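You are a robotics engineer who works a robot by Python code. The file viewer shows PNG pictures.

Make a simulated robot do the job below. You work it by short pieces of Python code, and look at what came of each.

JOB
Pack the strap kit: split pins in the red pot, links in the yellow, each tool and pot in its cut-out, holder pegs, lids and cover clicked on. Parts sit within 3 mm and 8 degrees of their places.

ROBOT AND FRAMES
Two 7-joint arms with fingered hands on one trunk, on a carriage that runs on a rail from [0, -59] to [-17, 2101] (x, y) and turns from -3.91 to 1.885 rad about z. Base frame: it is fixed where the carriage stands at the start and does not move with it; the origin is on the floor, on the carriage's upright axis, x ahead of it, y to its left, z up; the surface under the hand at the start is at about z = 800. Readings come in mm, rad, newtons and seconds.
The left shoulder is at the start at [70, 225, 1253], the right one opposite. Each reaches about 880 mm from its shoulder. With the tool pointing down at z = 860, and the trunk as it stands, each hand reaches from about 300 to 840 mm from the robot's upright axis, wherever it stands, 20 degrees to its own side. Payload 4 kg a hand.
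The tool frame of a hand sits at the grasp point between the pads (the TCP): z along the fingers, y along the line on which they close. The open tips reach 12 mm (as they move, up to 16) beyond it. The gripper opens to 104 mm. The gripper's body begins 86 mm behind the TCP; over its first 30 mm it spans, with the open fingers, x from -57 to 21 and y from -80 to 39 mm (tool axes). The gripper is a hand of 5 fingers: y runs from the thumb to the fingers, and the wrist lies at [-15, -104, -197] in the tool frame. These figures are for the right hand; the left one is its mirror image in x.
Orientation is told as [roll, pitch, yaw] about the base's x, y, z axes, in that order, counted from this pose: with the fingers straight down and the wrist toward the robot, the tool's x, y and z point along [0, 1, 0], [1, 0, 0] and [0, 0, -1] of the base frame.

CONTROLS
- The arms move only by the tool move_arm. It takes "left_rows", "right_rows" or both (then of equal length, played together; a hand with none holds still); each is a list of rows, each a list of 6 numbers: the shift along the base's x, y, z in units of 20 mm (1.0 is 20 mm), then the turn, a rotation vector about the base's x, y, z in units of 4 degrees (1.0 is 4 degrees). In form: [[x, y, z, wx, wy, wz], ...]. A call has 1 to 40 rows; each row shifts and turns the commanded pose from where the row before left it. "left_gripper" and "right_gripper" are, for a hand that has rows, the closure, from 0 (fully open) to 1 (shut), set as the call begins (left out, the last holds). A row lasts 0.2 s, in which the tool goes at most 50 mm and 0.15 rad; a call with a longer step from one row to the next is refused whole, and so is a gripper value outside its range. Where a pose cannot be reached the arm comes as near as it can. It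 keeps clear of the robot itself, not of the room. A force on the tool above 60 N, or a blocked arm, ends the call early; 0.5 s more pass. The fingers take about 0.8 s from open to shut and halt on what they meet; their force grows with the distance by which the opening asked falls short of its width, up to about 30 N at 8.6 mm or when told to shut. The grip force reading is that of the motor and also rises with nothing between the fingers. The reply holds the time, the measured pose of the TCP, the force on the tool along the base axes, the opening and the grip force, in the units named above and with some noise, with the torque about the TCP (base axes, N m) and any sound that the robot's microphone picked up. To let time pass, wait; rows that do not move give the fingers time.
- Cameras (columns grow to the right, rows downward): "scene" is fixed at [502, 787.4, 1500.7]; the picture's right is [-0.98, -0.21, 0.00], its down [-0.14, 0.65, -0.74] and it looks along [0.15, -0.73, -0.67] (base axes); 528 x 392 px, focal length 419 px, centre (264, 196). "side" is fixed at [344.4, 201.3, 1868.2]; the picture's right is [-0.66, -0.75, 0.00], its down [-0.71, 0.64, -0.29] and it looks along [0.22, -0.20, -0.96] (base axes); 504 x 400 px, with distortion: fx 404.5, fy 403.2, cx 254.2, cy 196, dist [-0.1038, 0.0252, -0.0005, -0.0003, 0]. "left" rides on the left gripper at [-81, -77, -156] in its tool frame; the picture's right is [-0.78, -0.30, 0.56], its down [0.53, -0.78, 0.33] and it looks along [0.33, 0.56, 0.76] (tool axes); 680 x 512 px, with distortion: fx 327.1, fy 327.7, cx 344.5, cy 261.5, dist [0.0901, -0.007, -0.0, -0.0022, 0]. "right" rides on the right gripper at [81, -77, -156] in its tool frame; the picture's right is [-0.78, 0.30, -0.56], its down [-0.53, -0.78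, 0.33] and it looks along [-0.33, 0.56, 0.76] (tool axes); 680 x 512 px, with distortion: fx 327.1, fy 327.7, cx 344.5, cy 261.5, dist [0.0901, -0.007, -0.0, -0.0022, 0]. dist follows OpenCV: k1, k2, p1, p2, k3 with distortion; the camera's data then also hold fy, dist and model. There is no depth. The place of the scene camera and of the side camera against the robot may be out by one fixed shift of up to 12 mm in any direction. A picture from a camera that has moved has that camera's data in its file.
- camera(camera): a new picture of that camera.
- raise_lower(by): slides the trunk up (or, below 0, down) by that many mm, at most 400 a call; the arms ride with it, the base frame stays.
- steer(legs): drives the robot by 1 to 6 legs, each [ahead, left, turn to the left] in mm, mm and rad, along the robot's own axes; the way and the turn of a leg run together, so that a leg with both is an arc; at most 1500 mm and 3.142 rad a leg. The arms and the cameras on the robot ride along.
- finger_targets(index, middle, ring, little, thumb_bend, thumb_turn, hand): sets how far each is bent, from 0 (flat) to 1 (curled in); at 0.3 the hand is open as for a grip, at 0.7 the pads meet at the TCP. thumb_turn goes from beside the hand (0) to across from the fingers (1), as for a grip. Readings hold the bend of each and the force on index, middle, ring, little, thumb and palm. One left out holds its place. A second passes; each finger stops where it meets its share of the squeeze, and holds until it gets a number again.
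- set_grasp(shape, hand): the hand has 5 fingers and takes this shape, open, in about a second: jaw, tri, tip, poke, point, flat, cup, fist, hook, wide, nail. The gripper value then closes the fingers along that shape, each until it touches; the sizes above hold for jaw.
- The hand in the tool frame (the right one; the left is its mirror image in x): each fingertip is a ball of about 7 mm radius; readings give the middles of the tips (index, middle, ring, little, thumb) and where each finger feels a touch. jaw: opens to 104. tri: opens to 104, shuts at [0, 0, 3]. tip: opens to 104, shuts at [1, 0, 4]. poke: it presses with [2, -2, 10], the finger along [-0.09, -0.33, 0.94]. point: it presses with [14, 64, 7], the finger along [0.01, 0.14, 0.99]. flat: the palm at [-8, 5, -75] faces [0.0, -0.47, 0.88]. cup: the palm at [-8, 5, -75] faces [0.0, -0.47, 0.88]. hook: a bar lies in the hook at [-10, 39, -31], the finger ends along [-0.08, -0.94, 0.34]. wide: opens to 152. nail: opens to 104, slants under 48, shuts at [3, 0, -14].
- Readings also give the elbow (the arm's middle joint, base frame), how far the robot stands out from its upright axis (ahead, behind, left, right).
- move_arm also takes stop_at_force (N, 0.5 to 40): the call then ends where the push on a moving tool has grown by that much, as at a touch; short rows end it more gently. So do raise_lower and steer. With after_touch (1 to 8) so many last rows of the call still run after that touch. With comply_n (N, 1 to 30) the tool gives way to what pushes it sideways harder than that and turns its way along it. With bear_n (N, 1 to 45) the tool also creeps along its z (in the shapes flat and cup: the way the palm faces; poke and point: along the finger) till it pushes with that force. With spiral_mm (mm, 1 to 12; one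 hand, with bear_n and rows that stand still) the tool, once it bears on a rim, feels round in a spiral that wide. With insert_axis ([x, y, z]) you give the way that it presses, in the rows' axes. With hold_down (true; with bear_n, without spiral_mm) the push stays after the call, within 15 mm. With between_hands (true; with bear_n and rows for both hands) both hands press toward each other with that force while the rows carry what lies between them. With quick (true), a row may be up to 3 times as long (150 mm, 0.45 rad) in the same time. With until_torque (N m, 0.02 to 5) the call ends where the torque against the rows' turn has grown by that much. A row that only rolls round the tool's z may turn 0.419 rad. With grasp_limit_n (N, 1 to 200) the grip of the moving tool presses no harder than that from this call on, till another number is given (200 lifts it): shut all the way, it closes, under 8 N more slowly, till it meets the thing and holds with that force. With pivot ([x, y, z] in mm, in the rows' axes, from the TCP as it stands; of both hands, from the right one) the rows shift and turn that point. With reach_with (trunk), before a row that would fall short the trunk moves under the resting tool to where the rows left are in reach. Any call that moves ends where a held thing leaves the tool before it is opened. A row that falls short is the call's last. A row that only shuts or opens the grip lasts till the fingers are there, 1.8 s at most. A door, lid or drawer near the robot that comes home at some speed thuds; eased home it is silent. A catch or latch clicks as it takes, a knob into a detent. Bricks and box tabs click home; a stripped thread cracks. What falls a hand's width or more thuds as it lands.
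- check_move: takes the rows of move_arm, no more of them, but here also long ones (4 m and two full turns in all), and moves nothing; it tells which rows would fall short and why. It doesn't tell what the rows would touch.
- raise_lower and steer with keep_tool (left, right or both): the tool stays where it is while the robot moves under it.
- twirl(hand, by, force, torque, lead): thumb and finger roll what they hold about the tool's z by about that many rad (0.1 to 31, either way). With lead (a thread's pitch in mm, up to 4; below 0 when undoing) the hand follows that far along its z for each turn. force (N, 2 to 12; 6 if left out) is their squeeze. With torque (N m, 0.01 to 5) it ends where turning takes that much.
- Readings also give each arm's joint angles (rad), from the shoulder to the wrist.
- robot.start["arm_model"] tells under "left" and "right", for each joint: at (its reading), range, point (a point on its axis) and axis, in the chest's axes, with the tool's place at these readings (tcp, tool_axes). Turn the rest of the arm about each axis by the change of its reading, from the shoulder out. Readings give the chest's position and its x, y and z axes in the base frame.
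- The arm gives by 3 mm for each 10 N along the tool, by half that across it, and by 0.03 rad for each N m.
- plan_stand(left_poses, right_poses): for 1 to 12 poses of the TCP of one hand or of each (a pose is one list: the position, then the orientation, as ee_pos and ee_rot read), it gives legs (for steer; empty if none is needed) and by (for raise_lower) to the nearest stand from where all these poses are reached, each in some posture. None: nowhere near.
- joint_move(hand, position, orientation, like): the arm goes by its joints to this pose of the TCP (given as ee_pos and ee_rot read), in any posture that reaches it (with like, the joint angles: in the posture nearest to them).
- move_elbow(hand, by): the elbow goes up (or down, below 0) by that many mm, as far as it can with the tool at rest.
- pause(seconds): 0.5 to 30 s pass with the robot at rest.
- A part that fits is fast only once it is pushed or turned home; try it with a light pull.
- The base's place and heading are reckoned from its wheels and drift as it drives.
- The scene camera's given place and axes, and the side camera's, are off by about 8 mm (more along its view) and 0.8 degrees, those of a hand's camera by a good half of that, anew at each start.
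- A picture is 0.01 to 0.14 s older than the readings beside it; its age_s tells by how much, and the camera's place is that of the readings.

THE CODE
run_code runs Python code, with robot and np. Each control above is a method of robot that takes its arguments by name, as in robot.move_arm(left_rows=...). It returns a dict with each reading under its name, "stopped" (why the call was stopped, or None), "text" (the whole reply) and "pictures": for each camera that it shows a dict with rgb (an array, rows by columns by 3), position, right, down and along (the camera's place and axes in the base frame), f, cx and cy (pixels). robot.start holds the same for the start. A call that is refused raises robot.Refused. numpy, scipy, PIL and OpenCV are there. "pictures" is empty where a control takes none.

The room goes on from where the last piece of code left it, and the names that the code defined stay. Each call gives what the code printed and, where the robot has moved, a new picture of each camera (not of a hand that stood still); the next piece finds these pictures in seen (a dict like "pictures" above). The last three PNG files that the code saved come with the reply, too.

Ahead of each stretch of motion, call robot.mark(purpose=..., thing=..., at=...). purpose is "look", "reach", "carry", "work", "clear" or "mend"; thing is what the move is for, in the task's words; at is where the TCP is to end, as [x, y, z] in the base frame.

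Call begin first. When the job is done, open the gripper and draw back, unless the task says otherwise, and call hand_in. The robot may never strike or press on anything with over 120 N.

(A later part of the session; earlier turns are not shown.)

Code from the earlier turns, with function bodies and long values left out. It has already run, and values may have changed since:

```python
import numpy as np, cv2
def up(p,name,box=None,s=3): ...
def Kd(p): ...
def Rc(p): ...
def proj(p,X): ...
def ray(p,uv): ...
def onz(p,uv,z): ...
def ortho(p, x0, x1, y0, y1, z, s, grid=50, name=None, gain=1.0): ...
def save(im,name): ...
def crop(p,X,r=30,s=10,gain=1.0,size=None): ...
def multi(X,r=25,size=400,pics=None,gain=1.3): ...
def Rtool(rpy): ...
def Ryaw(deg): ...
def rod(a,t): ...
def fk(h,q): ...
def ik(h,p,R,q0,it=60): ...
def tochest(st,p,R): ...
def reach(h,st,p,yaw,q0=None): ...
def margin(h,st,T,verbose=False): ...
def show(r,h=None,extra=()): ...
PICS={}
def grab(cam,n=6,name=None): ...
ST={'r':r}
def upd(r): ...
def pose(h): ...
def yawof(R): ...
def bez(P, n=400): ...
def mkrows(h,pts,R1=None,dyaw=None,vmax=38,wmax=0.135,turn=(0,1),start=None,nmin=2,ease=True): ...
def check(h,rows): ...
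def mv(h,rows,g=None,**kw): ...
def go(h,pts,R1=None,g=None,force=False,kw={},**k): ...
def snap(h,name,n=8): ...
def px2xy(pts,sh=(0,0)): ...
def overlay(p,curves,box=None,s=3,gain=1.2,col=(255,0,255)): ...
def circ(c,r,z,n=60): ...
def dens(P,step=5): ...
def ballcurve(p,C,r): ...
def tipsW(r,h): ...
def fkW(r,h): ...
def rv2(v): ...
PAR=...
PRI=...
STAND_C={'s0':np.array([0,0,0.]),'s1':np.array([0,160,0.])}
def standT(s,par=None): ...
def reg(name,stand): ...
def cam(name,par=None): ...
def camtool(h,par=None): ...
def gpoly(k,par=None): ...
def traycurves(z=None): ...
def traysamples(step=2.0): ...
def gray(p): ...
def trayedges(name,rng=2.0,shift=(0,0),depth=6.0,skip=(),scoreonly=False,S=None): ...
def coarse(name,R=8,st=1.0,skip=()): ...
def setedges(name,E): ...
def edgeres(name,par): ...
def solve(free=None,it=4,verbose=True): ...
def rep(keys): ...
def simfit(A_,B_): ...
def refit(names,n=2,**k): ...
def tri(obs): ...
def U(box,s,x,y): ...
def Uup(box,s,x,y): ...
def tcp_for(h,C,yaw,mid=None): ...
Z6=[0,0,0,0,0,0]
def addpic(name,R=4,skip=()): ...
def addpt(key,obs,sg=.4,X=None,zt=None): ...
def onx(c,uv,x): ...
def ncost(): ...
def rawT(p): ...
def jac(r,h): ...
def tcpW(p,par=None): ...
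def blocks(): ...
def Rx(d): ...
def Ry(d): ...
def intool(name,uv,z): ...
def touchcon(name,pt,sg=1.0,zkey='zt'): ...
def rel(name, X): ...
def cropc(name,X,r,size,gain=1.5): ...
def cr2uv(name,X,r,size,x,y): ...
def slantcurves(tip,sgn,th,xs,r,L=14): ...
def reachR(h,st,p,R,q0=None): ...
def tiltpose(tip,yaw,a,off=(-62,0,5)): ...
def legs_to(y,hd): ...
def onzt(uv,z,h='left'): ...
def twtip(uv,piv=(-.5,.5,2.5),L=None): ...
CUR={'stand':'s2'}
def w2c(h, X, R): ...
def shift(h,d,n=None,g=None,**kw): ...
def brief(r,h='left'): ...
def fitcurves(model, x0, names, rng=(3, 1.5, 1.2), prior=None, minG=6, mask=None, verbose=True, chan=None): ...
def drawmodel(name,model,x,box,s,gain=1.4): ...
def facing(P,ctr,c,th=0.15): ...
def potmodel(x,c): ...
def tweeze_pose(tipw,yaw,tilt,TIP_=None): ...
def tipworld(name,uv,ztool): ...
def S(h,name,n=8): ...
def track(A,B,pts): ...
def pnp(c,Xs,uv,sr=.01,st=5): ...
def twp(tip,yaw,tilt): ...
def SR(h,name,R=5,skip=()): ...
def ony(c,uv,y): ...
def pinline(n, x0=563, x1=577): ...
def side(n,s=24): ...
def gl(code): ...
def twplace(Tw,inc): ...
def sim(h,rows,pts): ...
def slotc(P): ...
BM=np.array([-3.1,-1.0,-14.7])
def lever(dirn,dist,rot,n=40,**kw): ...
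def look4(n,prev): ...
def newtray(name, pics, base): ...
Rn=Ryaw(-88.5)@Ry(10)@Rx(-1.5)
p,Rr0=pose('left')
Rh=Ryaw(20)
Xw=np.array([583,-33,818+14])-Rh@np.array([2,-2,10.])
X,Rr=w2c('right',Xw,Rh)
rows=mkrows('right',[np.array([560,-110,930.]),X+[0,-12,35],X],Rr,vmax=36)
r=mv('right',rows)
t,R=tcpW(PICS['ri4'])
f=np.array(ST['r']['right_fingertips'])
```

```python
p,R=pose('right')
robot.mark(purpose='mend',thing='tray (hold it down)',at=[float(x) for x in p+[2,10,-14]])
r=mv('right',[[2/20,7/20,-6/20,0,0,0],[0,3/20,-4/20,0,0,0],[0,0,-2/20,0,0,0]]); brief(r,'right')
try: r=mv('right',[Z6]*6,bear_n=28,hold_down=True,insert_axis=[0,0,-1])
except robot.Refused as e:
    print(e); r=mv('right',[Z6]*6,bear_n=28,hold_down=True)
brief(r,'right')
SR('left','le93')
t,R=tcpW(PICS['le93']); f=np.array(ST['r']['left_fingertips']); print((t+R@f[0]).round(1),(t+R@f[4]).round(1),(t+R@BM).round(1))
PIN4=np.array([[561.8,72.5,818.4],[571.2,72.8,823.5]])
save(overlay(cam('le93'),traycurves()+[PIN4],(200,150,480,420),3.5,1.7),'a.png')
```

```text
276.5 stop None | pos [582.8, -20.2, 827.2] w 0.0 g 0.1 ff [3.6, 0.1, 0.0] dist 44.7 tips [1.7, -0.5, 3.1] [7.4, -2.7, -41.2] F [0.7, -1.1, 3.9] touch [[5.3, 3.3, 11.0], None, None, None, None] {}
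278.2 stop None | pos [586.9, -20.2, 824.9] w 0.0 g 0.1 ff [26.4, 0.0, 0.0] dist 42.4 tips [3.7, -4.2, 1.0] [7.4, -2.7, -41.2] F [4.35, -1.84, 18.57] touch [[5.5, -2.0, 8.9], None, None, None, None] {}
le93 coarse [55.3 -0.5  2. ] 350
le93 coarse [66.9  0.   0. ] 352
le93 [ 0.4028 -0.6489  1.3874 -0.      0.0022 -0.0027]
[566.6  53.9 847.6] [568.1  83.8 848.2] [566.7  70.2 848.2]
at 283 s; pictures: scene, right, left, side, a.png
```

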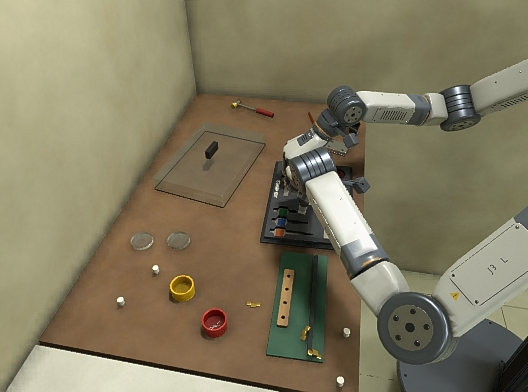

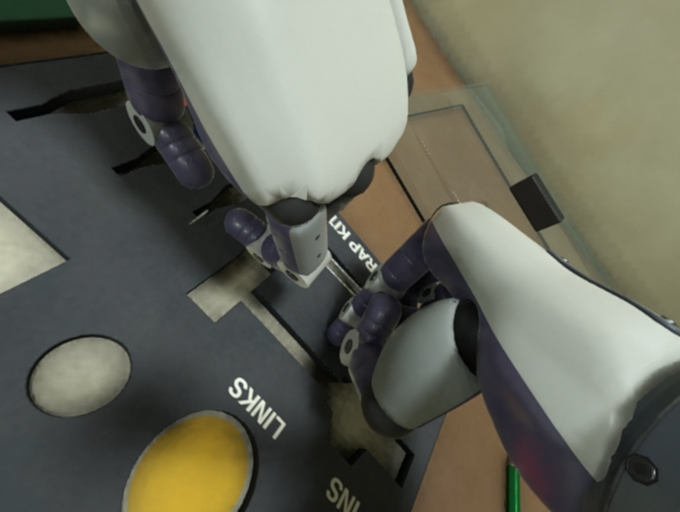

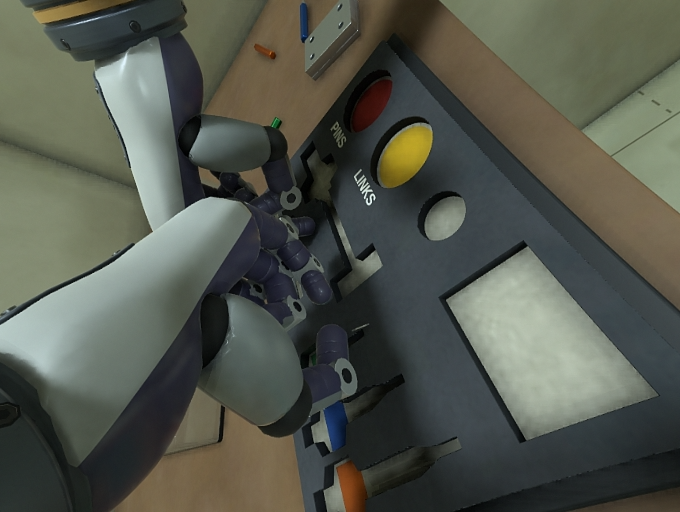

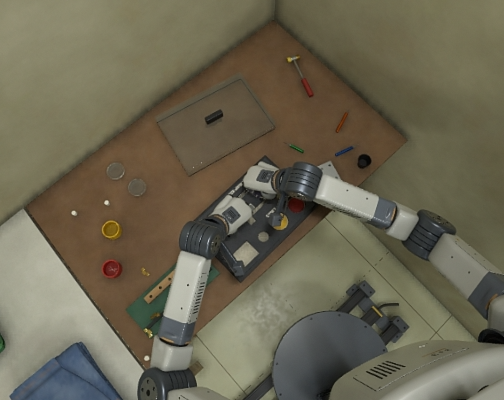

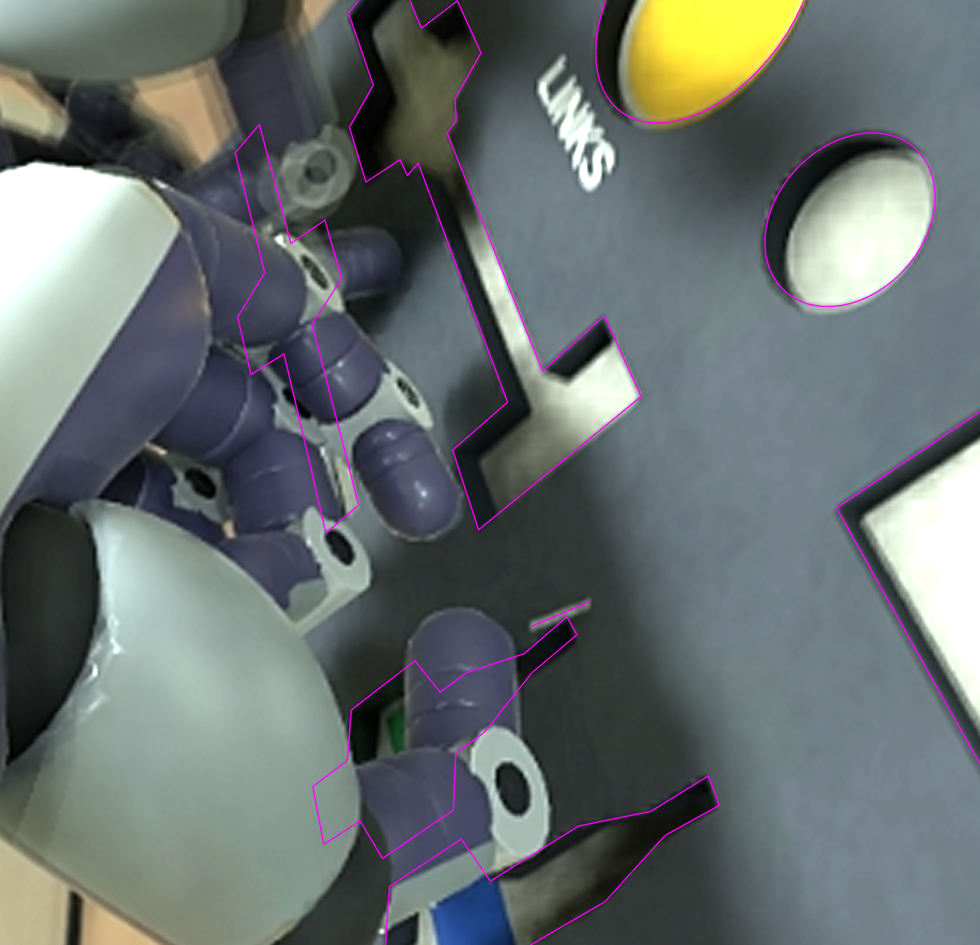

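```python
p,R=pose('left')
d=np.array([1.3,2.4,-22.8])@standT('T2')[0]
robot.mark(purpose='mend',thing='split pin',at=[float(x) for x in p+d])
r=mv('left',[[d[0]*.6/20,d[1]*.6/20,-8/20,0,0,0],[d[0]*.4/20,d[1]*.4/20,-8/20,0,0,0],[0,0,-4.5/20,0,0,0],[0,0,-2.3/20,0,0,0],Z6,Z6]); brief(r); brief(r,'right')
SR('left','le94')
t,R=tcpW(PICS['le94']); f=np.array(ST['r']['left_fingertips']); print((t+R@f[0]).round(1),(t+R@f[4]).round(1),(t+R@BM).round(1))
save(overlay(cam('le94'),[PIN4],(290,270,380,360),10,1.9),'a.png')
```

```text
286.3 stop None | pos [565.9, 72.8, 809.5] w 14.6 g 0.1 ff [2.8, 0.0, 0.8] dist 29.8 tips [-3.2, 14.9, -13.9] [-2.2, -14.8, -15.6] F [-0.33, 0.26, 1.22] touch [[-7.1, 10.2, -6.7], None, None, None, [-8.4, -12.0, -7.7]] {}
286.3 stop None | pos [580.9, -19.3, 826.0] w 0.0 g 0.0 ff [29.6, 0.1, 0.1] dist 42.7 tips [3.1, -3.0, 2.0] [6.1, -3.1, -40.6] F [-9.31, -3.64, 29.4] touch [[5.8, 0.7, 9.7], None, None, None, None] {}
le94 coarse [52.6  0.5  2. ] 308
le94 coarse [63.1  0.   0. ] 323
le94 [-7.3740e-01 -5.2770e-01  1.1728e+00 -1.0000e-04 -0.0000e+00  6.0000e-04]
[570.1  56.3 827.1] [570.3  86.  828.1] [569.8  72.2 827.4]
at 291 s; pictures: scene, left, side, a.png
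```

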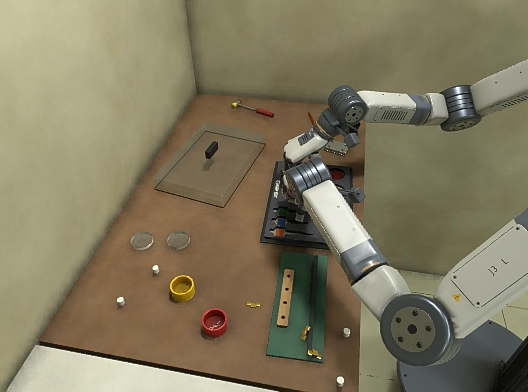

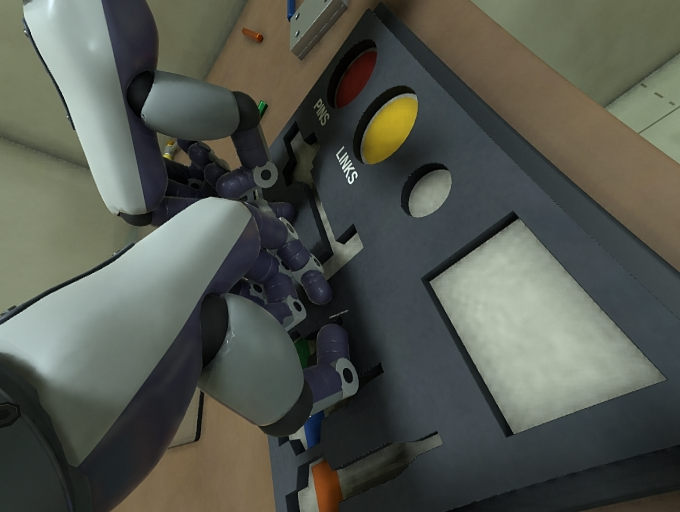

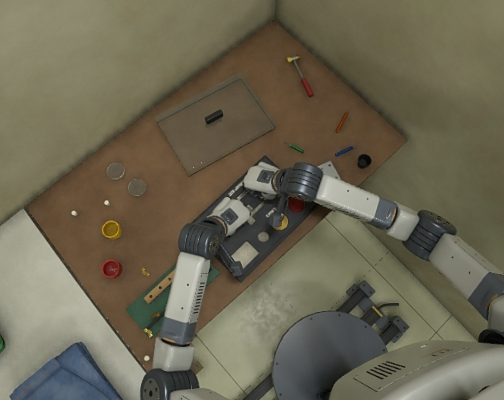

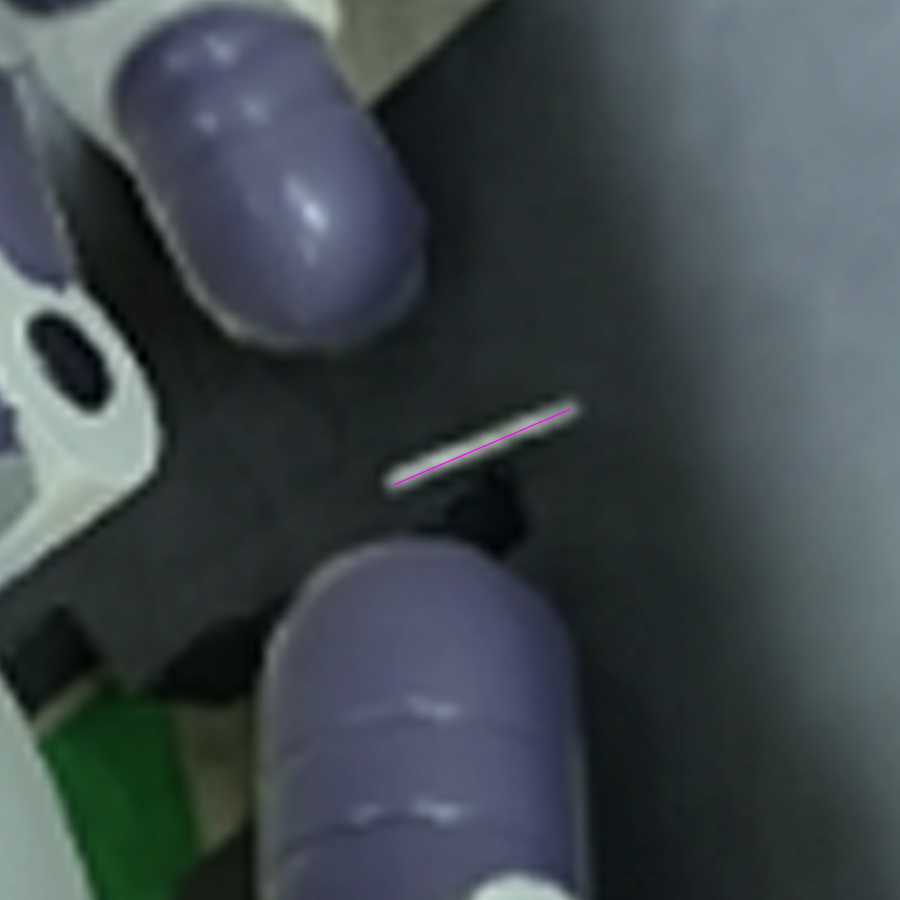

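```python
r=mv('left',[[-.3/20,.2/20,-.8/20,0,0,0]]+[Z6]*4,1.0); brief(r); brief(r,'right')
SR('left','le95')
t,R=tcpW(PICS['le95']); f=np.array(ST['r']['left_fingertips']); print((t+R@f[0]).round(1),(t+R@f[4]).round(1),[ (t+R@np.array(q)).round(1) for q in ST['r'].get('left_touch') or [] if q is not None])
S('right','ri5',4); PAR['n_ri5']=PAR['n_ri4'].copy()
save(np.hstack([overlay(cam('le95'),[PIN4],(300,280,370,350),8,1.9),overlay(cam('ri5'),[],(160,160,260,260),5.6,1.9)]),'a.png')
```

```text
297.9 stop None | pos [564.4, 75.1, 810.3] w 1.6 g 27.7 ff [24.5, 0.0, 23.8] dist 10.9 tips [-4.5, 4.2, -15.5] [-3.4, -6.5, -17.2] F [-2.34, 0.95, 5.95] touch [[-4.6, -0.4, -10.8], None, None, None, [-4.4, -1.2, -12.3]] {}
297.9 stop None | pos [580.7, -19.2, 826.3] w 0.0 g 0.1 ff [29.4, 0.0, 0.1] dist 42.9 tips [2.3, -1.7, 2.1] [6.1, -3.1, -40.6] F [-9.67, -3.33, 29.51] touch [[4.1, 1.2, 9.7], None, None, None, None] {}
le95 coarse [66.  0.  1.] 357
le95 coarse [67.  0.  0.] 357
le95 [-1.1460e-01 -1.0418e+00  2.9020e-01  3.0000e-04  2.6000e-03 -2.2000e-03]
[567.5  67.4 826.9] [568.1  78.1 828.5] [array([568.2,  71.9, 822.1]), array([568.1,  72.7, 823.6])]
at 298 s; pictures: scene, left, side, a.png
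```

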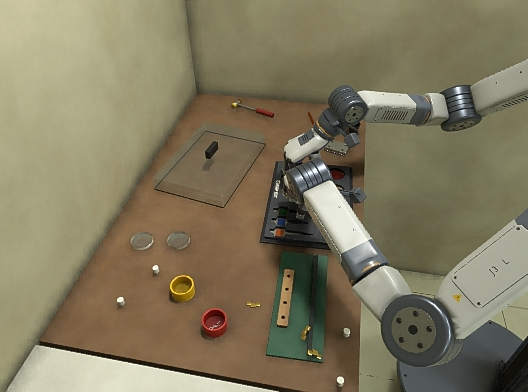

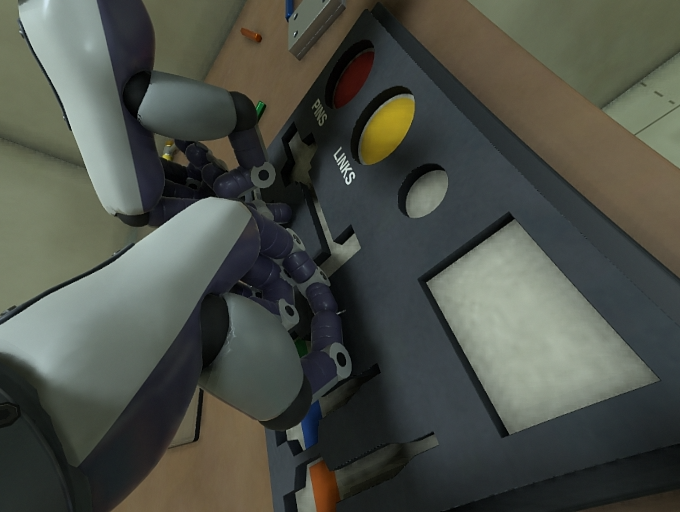

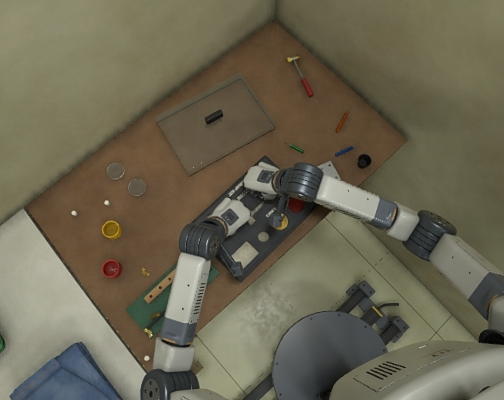

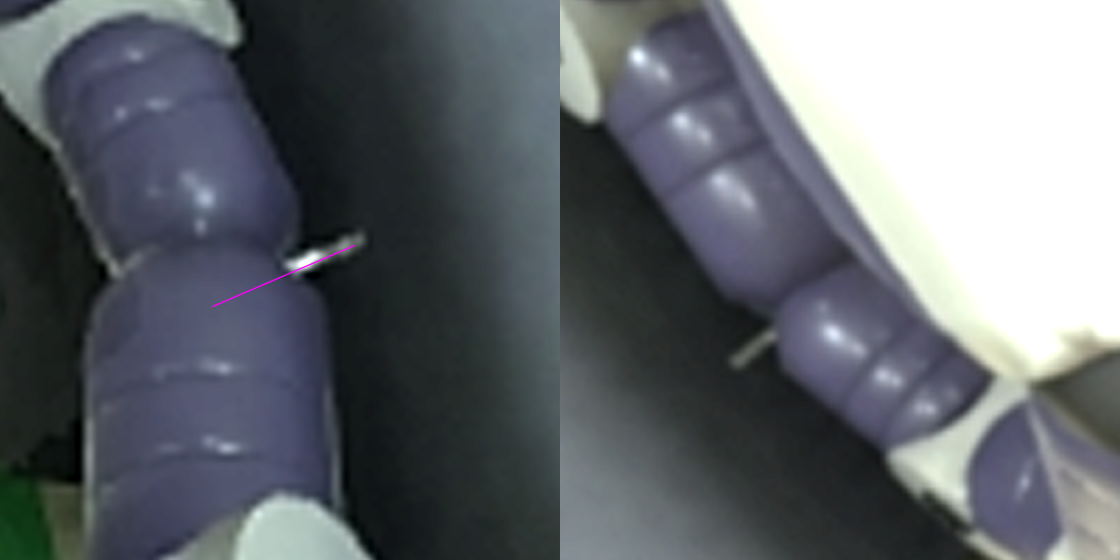

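```python
CP=np.array([-4.5,-.8,-11.5])
r=lever([-.25,0,.97],6,0,n=30); brief(r,'right')
look4('le96','le95')
```

```text
304.4 stop None | pos [561.7, 75.4, 813.3] w 0.0 g 29.7 ff [0.0, 0.0, 0.0] dist 8.2 tips [-4.4, 2.0, -14.4] [-1.9, -5.8, -15.0] F [-2.57, 3.15, 4.24] touch None {}
304.4 stop None | pos [580.4, -19.6, 827.2] w 0.0 g 0.0 ff [27.9, 0.0, 0.1] dist 42.2 tips [2.7, -0.3, 1.4] [6.1, -3.1, -40.6] F [-8.63, -3.72, 28.04] touch [[6.1, 1.4, 10.0], None, None, None, None] {}
le96 coarse [57.7  0.5  1. ] 354
le96 coarse [67.7  0.   0. ] 354
le96 [-0.8861 -0.6967  0.9879  0.      0.002  -0.0025]
CP [564.4  73.5 826.7] balls [564.   70.8 829.7] [566.2  78.6 830.5] []
at 304 s; pictures: scene, left, side, a.png
```

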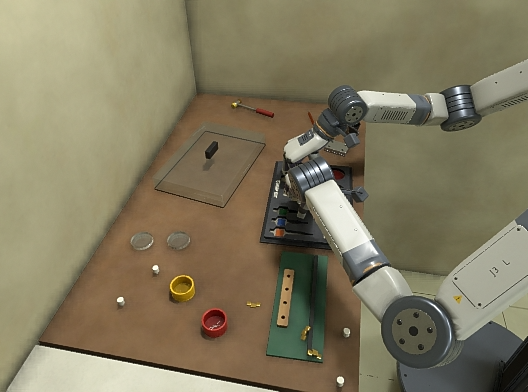

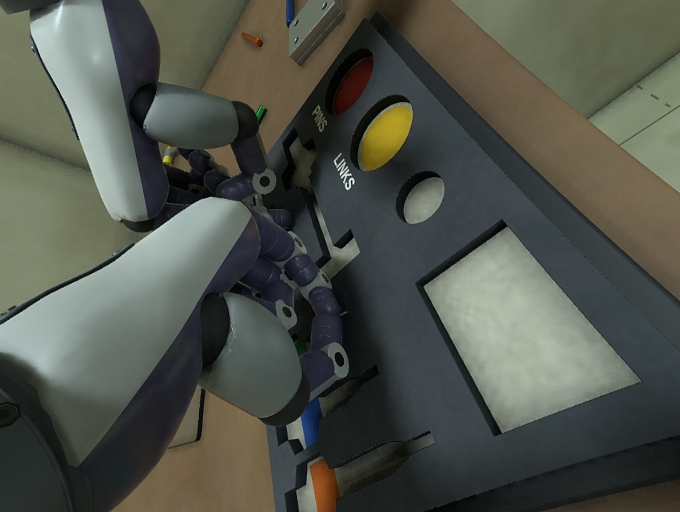

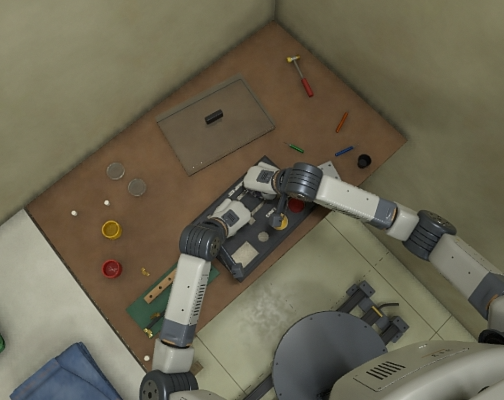

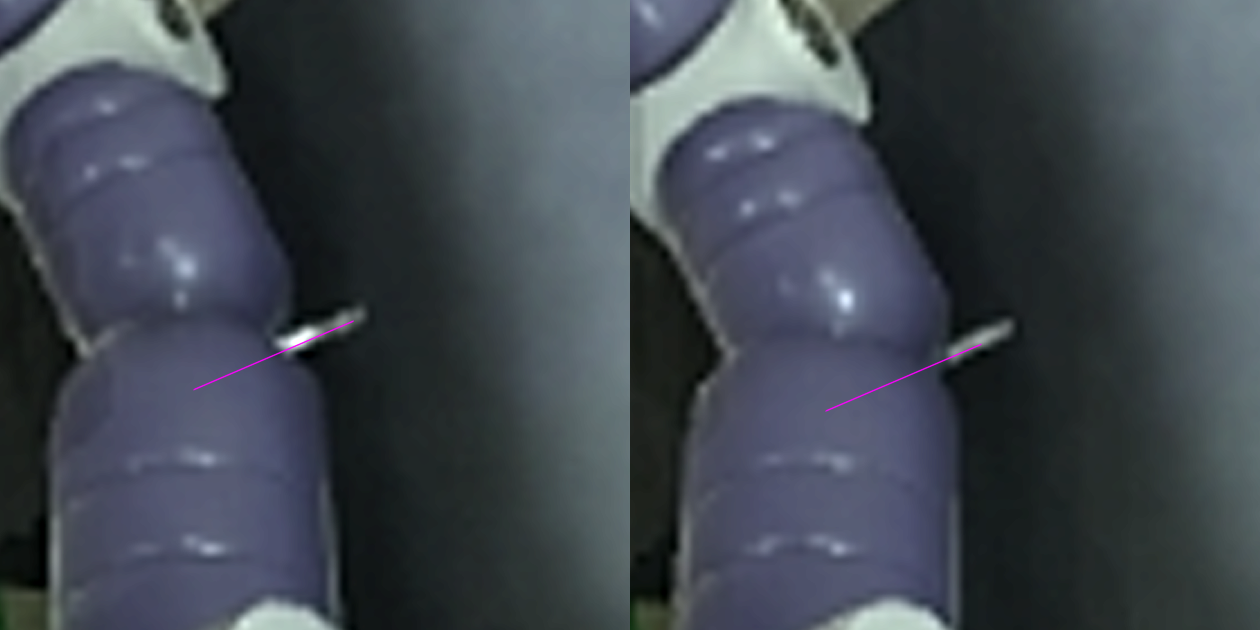

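```python
t,R=tcpW(PICS['le96']); p,Rr0=pose('left')
Rn=Ryaw(-88.5)@Ry(27)@Rx(-9)
print('index/thumb height diff',(Rn@np.array([0,22,0]))[2])
IB=np.array([-3.5,10.5,-14.2])
Xw=np.array([568,72.6-9.5,827.5+4])-Rn@IB
X=rel('le96',Xw); Rr=Rr0@R.T@Rn; print(X-p)
rows=mkrows('left',[p+[0,0,5],X+[0,0,3],X],Rr,wmax=.08); print(len(rows),check('left',rows))
```

```text
index/thumb height diff 3.066450837092783
[ 7.16148333 -0.79584189  2.8660199 ]
6 every row is in reach
left fingertips at the last pose, as now bent (base frame): [[560.0, 73.0, 825.0], [550.0, 84.0, 870.0], [563.0, 87.0, 882.0], [571.0, 90.0, 892.0], [561.0, 81.0, 826.0]]
at 304 s; pictures: scene, side
```

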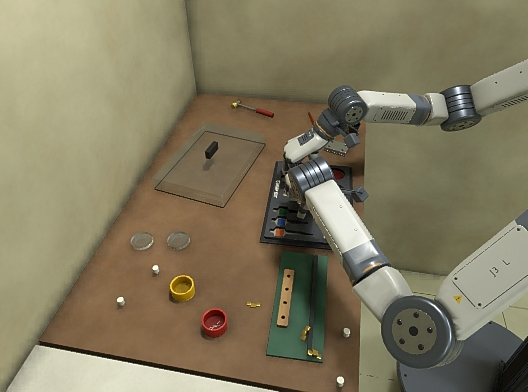

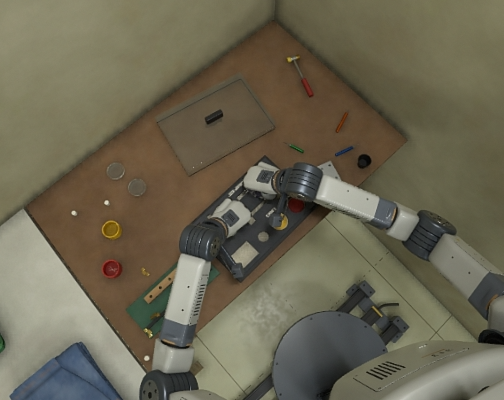

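```python
Rn=Ryaw(-88.5)@Ry(27)@Rx(8)
Xw=np.array([568,72.6-9.8,827.5+4])-Rn@IB
X=rel('le96',Xw); Rr=Rr0@R.T@Rn; print(X-p)
rows=mkrows('left',[p+[0,0,5],X+[0,0,3],X],Rr,wmax=.08); tx=check('left',rows); print(len(rows),tx)
if tx.startswith('every'):
    robot.mark(purpose='mend',thing='split pin',at=[float(x) for x in X])
    r=mv('left',rows,.915); brief(r); brief(r,'right')
    SR('left','le97')
    t,R=tcpW(PICS['le97']); f=np.array(ST['r']['left_fingertips']); print((t+R@f[0]).round(1),(t+R@f[4]).round(1))
    S('right','ri6',4); PAR['n_ri6']=PAR['n_ri4'].copy()
    save(np.hstack([overlay(cam('le97'),[PIN4],(300,280,370,350),8,1.9),overlay(cam('ri6'),[],(160,160,260,260),5.6,1.9)]),'a.png')
    save(side('le97',20),'b.png')
```

```text
[5.55996808 3.05127812 5.59895726]
6 every row is in reach
left fingertips at the last pose, as now bent (base frame): [[559.0, 73.0, 828.0], [549.0, 70.0, 873.0], [562.0, 72.0, 886.0], [570.0, 74.0, 896.0], [559.0, 81.0, 830.0]]
306.1 stop None | pos [569.1, 77.8, 817.9] w 9.4 g 0.0 ff [0.0, 0.0, 0.0] dist 25.8 tips [-4.0, 12.4, -13.3] [-1.4, -13.2, -15.1] F [0.3, 0.3, -0.1] touch None {}
306.1 stop None | pos [580.9, -19.4, 827.1] w 0.0 g 0.0 ff [28.7, 0.0, 0.0] dist 43.1 tips [2.6, -1.9, 2.3] [6.1, -3.1, -40.6] F [-8.3, -3.3, 27.7] touch [[4.6, 1.1, 9.0], None, None, None, None] {}
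le97 coarse [64.5  1.   0.5] 423
le97 coarse [64.9  0.   0. ] 423
le97 [-1.1556e+00 -7.2920e-01 -3.1970e-01 -6.0000e-04  4.0000e-04 -2.8000e-03]
[569.4  59.6 828.6] [568.7  84.7 834.7]
at 316 s; pictures: scene, left, side, a.png, b.png
```

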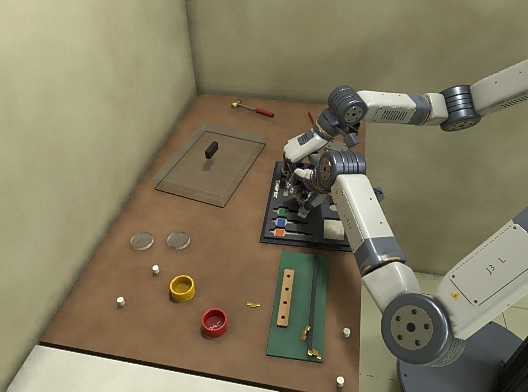

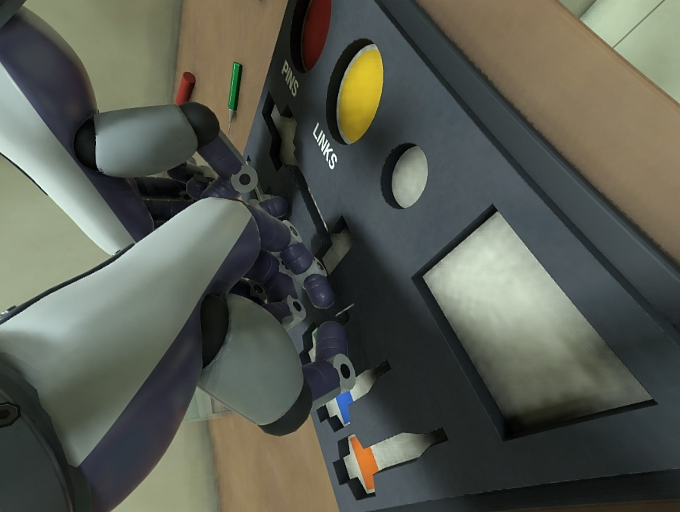

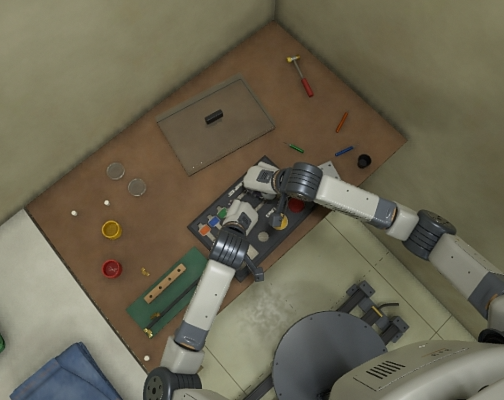

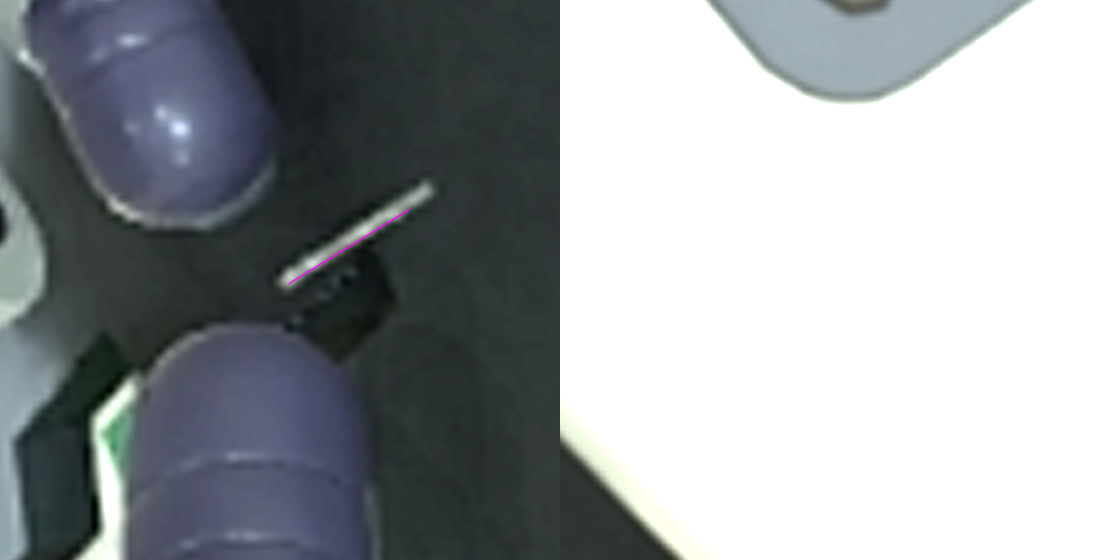

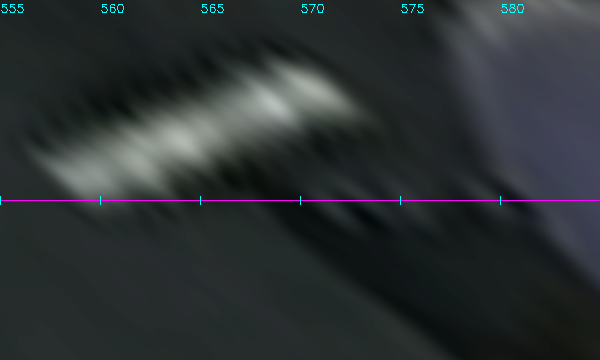

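```python
p,R=pose('left'); Rz=standT('T2')[0]
d=np.array([-1.6,4,-2.])@Rz
robot.mark(purpose='mend',thing='split pin',at=[float(x) for x in p+d+[0,5,0]])
r=mv('left',[list(np.r_[d/40,0,0,0])]*2+[Z6]*2); brief(r)
r=mv('left',[[0,1/20,0,0,0,0]]*5+[Z6]*3); brief(r)
look4('le98','le97')
```

```text
318.1 stop None | pos [566.1, 80.8, 815.8] w 9.4 g 0.2 ff [0.6, 0.0, 0.0] dist 24.0 tips [-4.1, 10.6, -13.1] [-1.4, -13.2, -15.1] F [0.52, -0.23, 0.23] touch [[-7.0, 14.9, -6.8], None, None, None, None] {}
320.3 stop None | pos [566.8, 83.7, 815.0] w 10.6 g 0.0 ff [4.2, 0.0, 0.1] dist 26.4 tips [-3.6, 13.0, -13.0] [-1.4, -13.2, -15.1] F [-0.57, -3.01, 1.56] touch [[-2.9, 7.0, -9.4], None, None, None, None] {}
le98 coarse [40.9  0.5  1.5] 297
le98 coarse [52.3  0.   0. ] 300
le98 [-1.4810e+00 -5.4420e-01  1.0138e+00 -1.1000e-03  4.6000e-03 -3.9000e-03]
CP [566.4  80.2 827.2] balls [567.7  66.4 827.2] [566.5  92.  833.4] [array([569.4,  72.9, 825.1])]
at 323 s; pictures: scene, left, side, a.png
```

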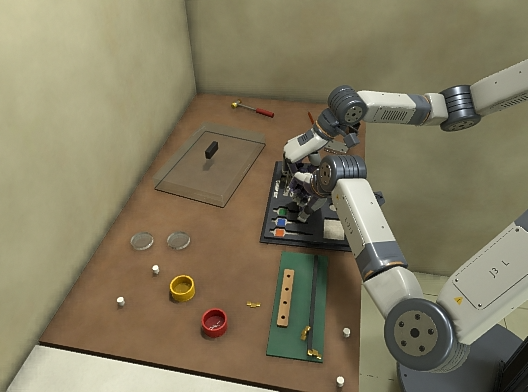

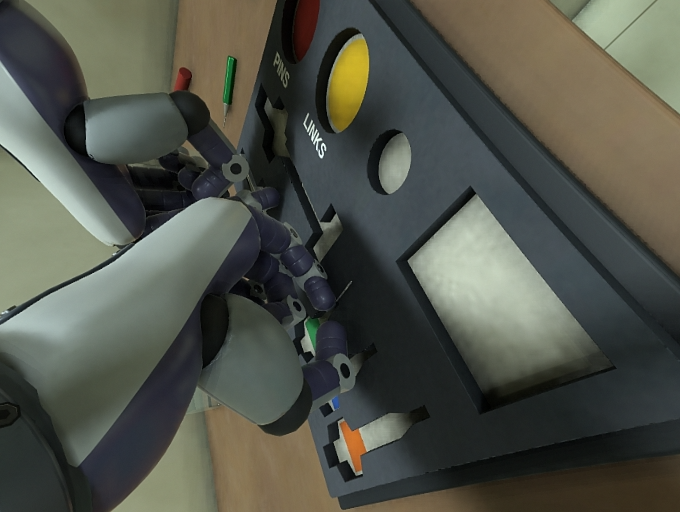

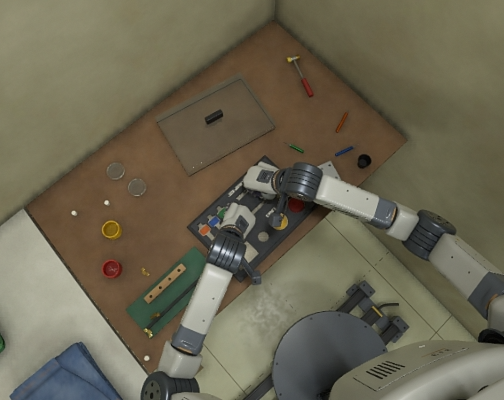

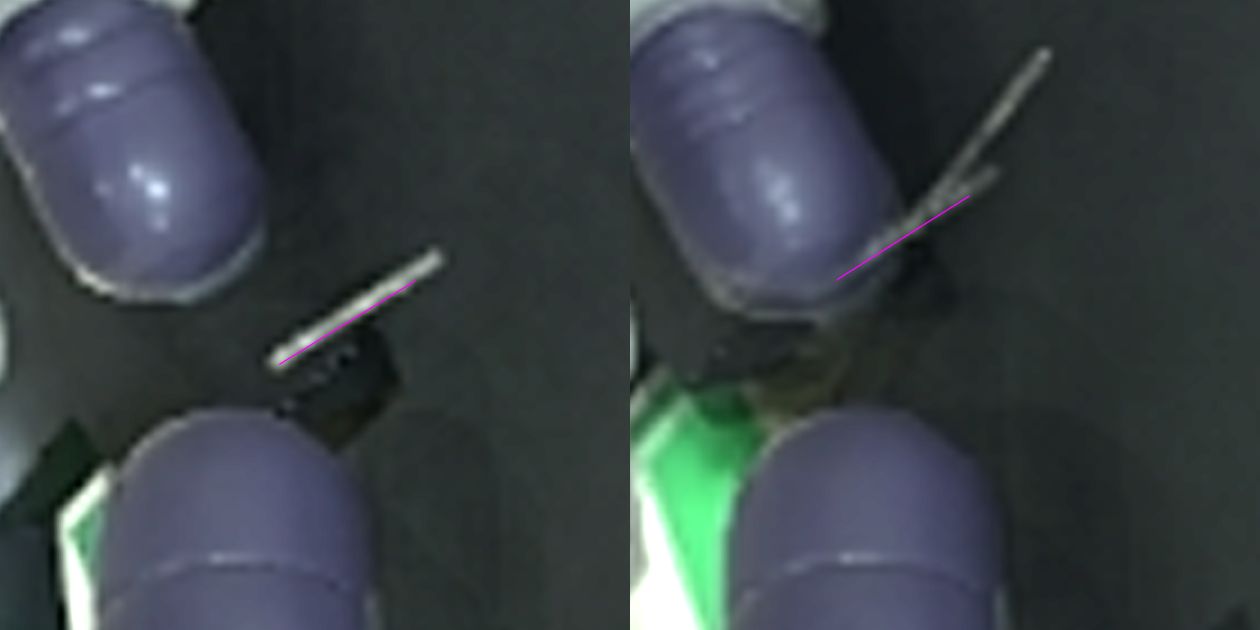

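```python
r=upd(robot.pause(seconds=.5)); brief(r); brief(r,'right')
look4('le99','le98')
save(overlay(cam('le99'),traycurves(),(290,260,390,360),10,2.2),'b.png')
```

```text
323.6 stop None | pos [565.9, 87.4, 814.5] w 9.9 g 0.2 ff [0.5, 0.0, 0.0] dist 24.4 tips [-2.0, 11.1, -13.2] [-1.4, -13.2, -15.1] F [0.03, 0.36, 0.99] touch [[-6.7, 15.8, -7.4], None, None, None, None] {}
323.6 stop None | pos [580.9, -19.4, 827.1] w 0.0 g 0.0 ff [28.5, 0.1, 0.1] dist 42.9 tips [2.8, -0.8, 2.1] [6.1, -3.1, -40.6] F [-8.71, -3.16, 28.81] touch [[5.4, 2.0, 9.5], None, None, None, None] {}
le99 coarse [48.6  0.5  2. ] 356
le99 coarse [57.6  0.   0. ] 353
le99 [-1.0769 -1.1704  1.0082 -0.0014  0.0024 -0.0029]
CP [566.8  82.2 826.6] balls [569.3  70.3 827.7] [566.9  94.  832.7] [array([568.1,  66.4, 819.8])]
at 324 s; pictures: scene, side, a.png, b.png
```

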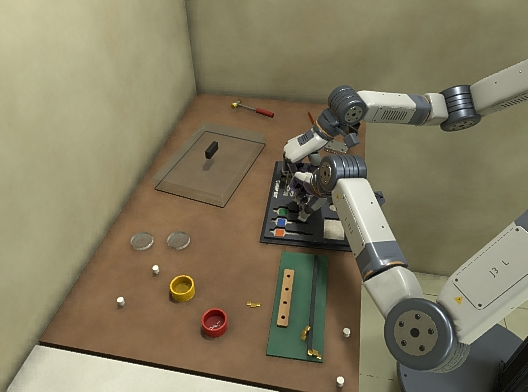

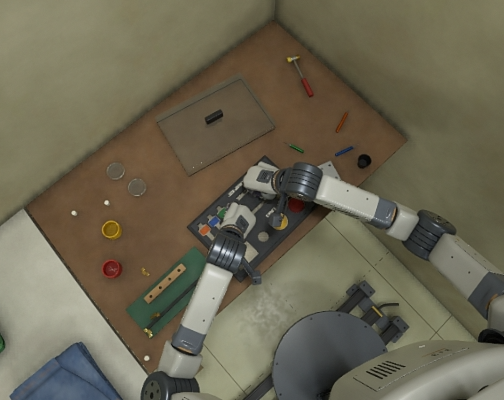

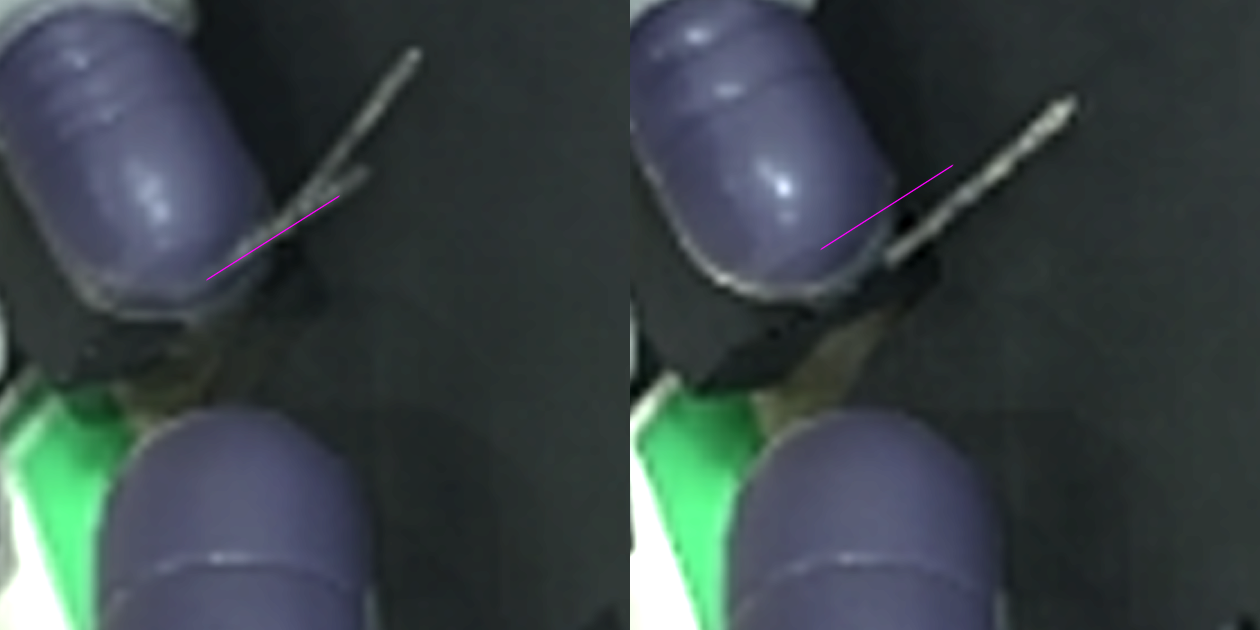

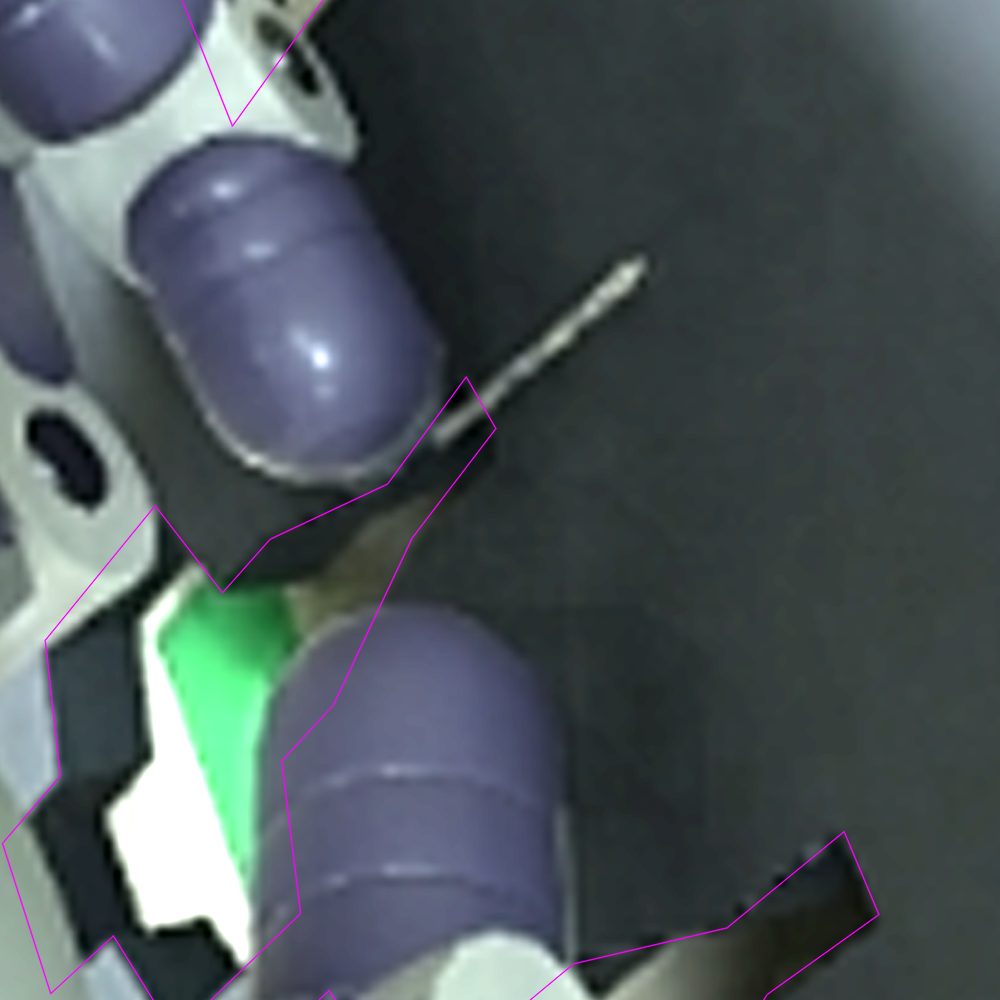

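```python
bx=(290,260)
e=intool('le99',[U(bx,10,437,437),U(bx,10,643,263)],818.6)[1]; print(e,np.linalg.norm(e[1]-e[0]),np.degrees(np.arctan2(*(e[0]-e[1])[[1,0]])))
save(ortho(cam('le99'),530,590,55,100,818.6,14,5,gain=2.2),'a.png')
```

```text
[[571.5  74.  818.6]
 [548.4  75.6 818.6]] 23.15534495532297 -3.962210676467915
at 324 s; pictures: a.png
```

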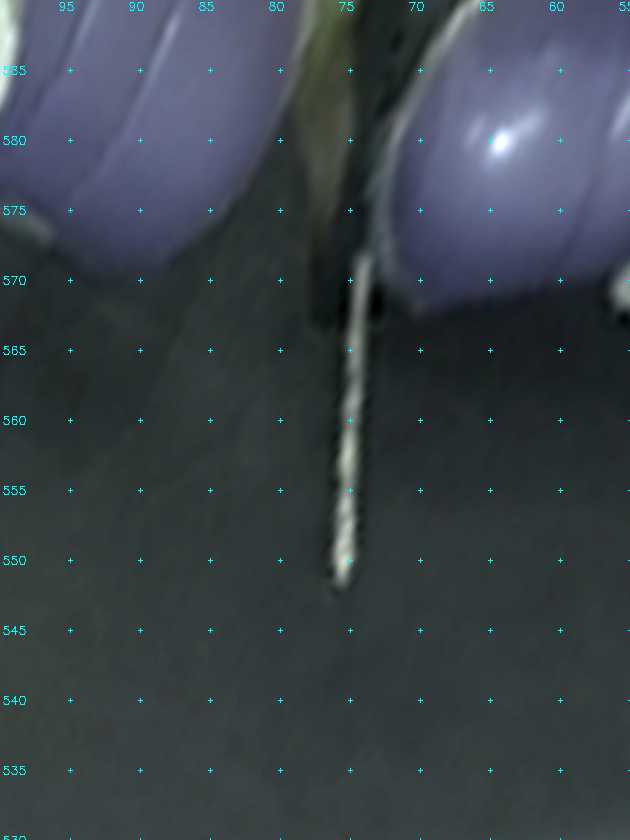

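```python
t,R=tcpW(PICS['le99']); p,Rr0=pose('left')
Rn=Ryaw(-96)@Ry(29)@Rx(-1)
Xw=np.array([560.8,74.7,827.8+2.5])-Rn@BM
X=rel('le99',Xw); Rr=Rr0@R.T@Rn; print(X-p)
robot.mark(purpose='reach',thing='split pin',at=[float(x) for x in X])
r=go('left',[p+[0,-2,7],X+[0,0,5],X],Rr,wmax=.05); brief(r)
look4('le100','le99')
t,R=tcpW(PICS['le100']); print((t+R@BM).round(1))
save(ortho(cam('le100'),530,590,55,100,818.6,14,5,gain=2.2),'b.png')
```

```text
[ -5.24555235 -11.0245936    0.62806129]
325.9 stop None | pos [561.6, 76.6, 815.4] w 9.6 g 0.1 ff [0.1, 0.0, 0.0] dist 24.8 tips [-2.9, 11.5, -13.3] [-1.4, -13.2, -15.1] F [1.0, -0.2, 1.1] touch None {}
le100 coarse [51.7  1.5  1. ] 418
le100 coarse [54.  0.  0.] 418
le100 [-1.9562e+00 -1.0039e+00  3.8090e-01 -1.0000e-03  1.6000e-03 -2.4000e-03]
CP [560.9  75.1 825.9] balls [560.1  62.8 828.5] [563.1  87.4 830.4] []
[560.6  75.3 829.4]
at 326 s; pictures: scene, left, side, a.png, b.png
```

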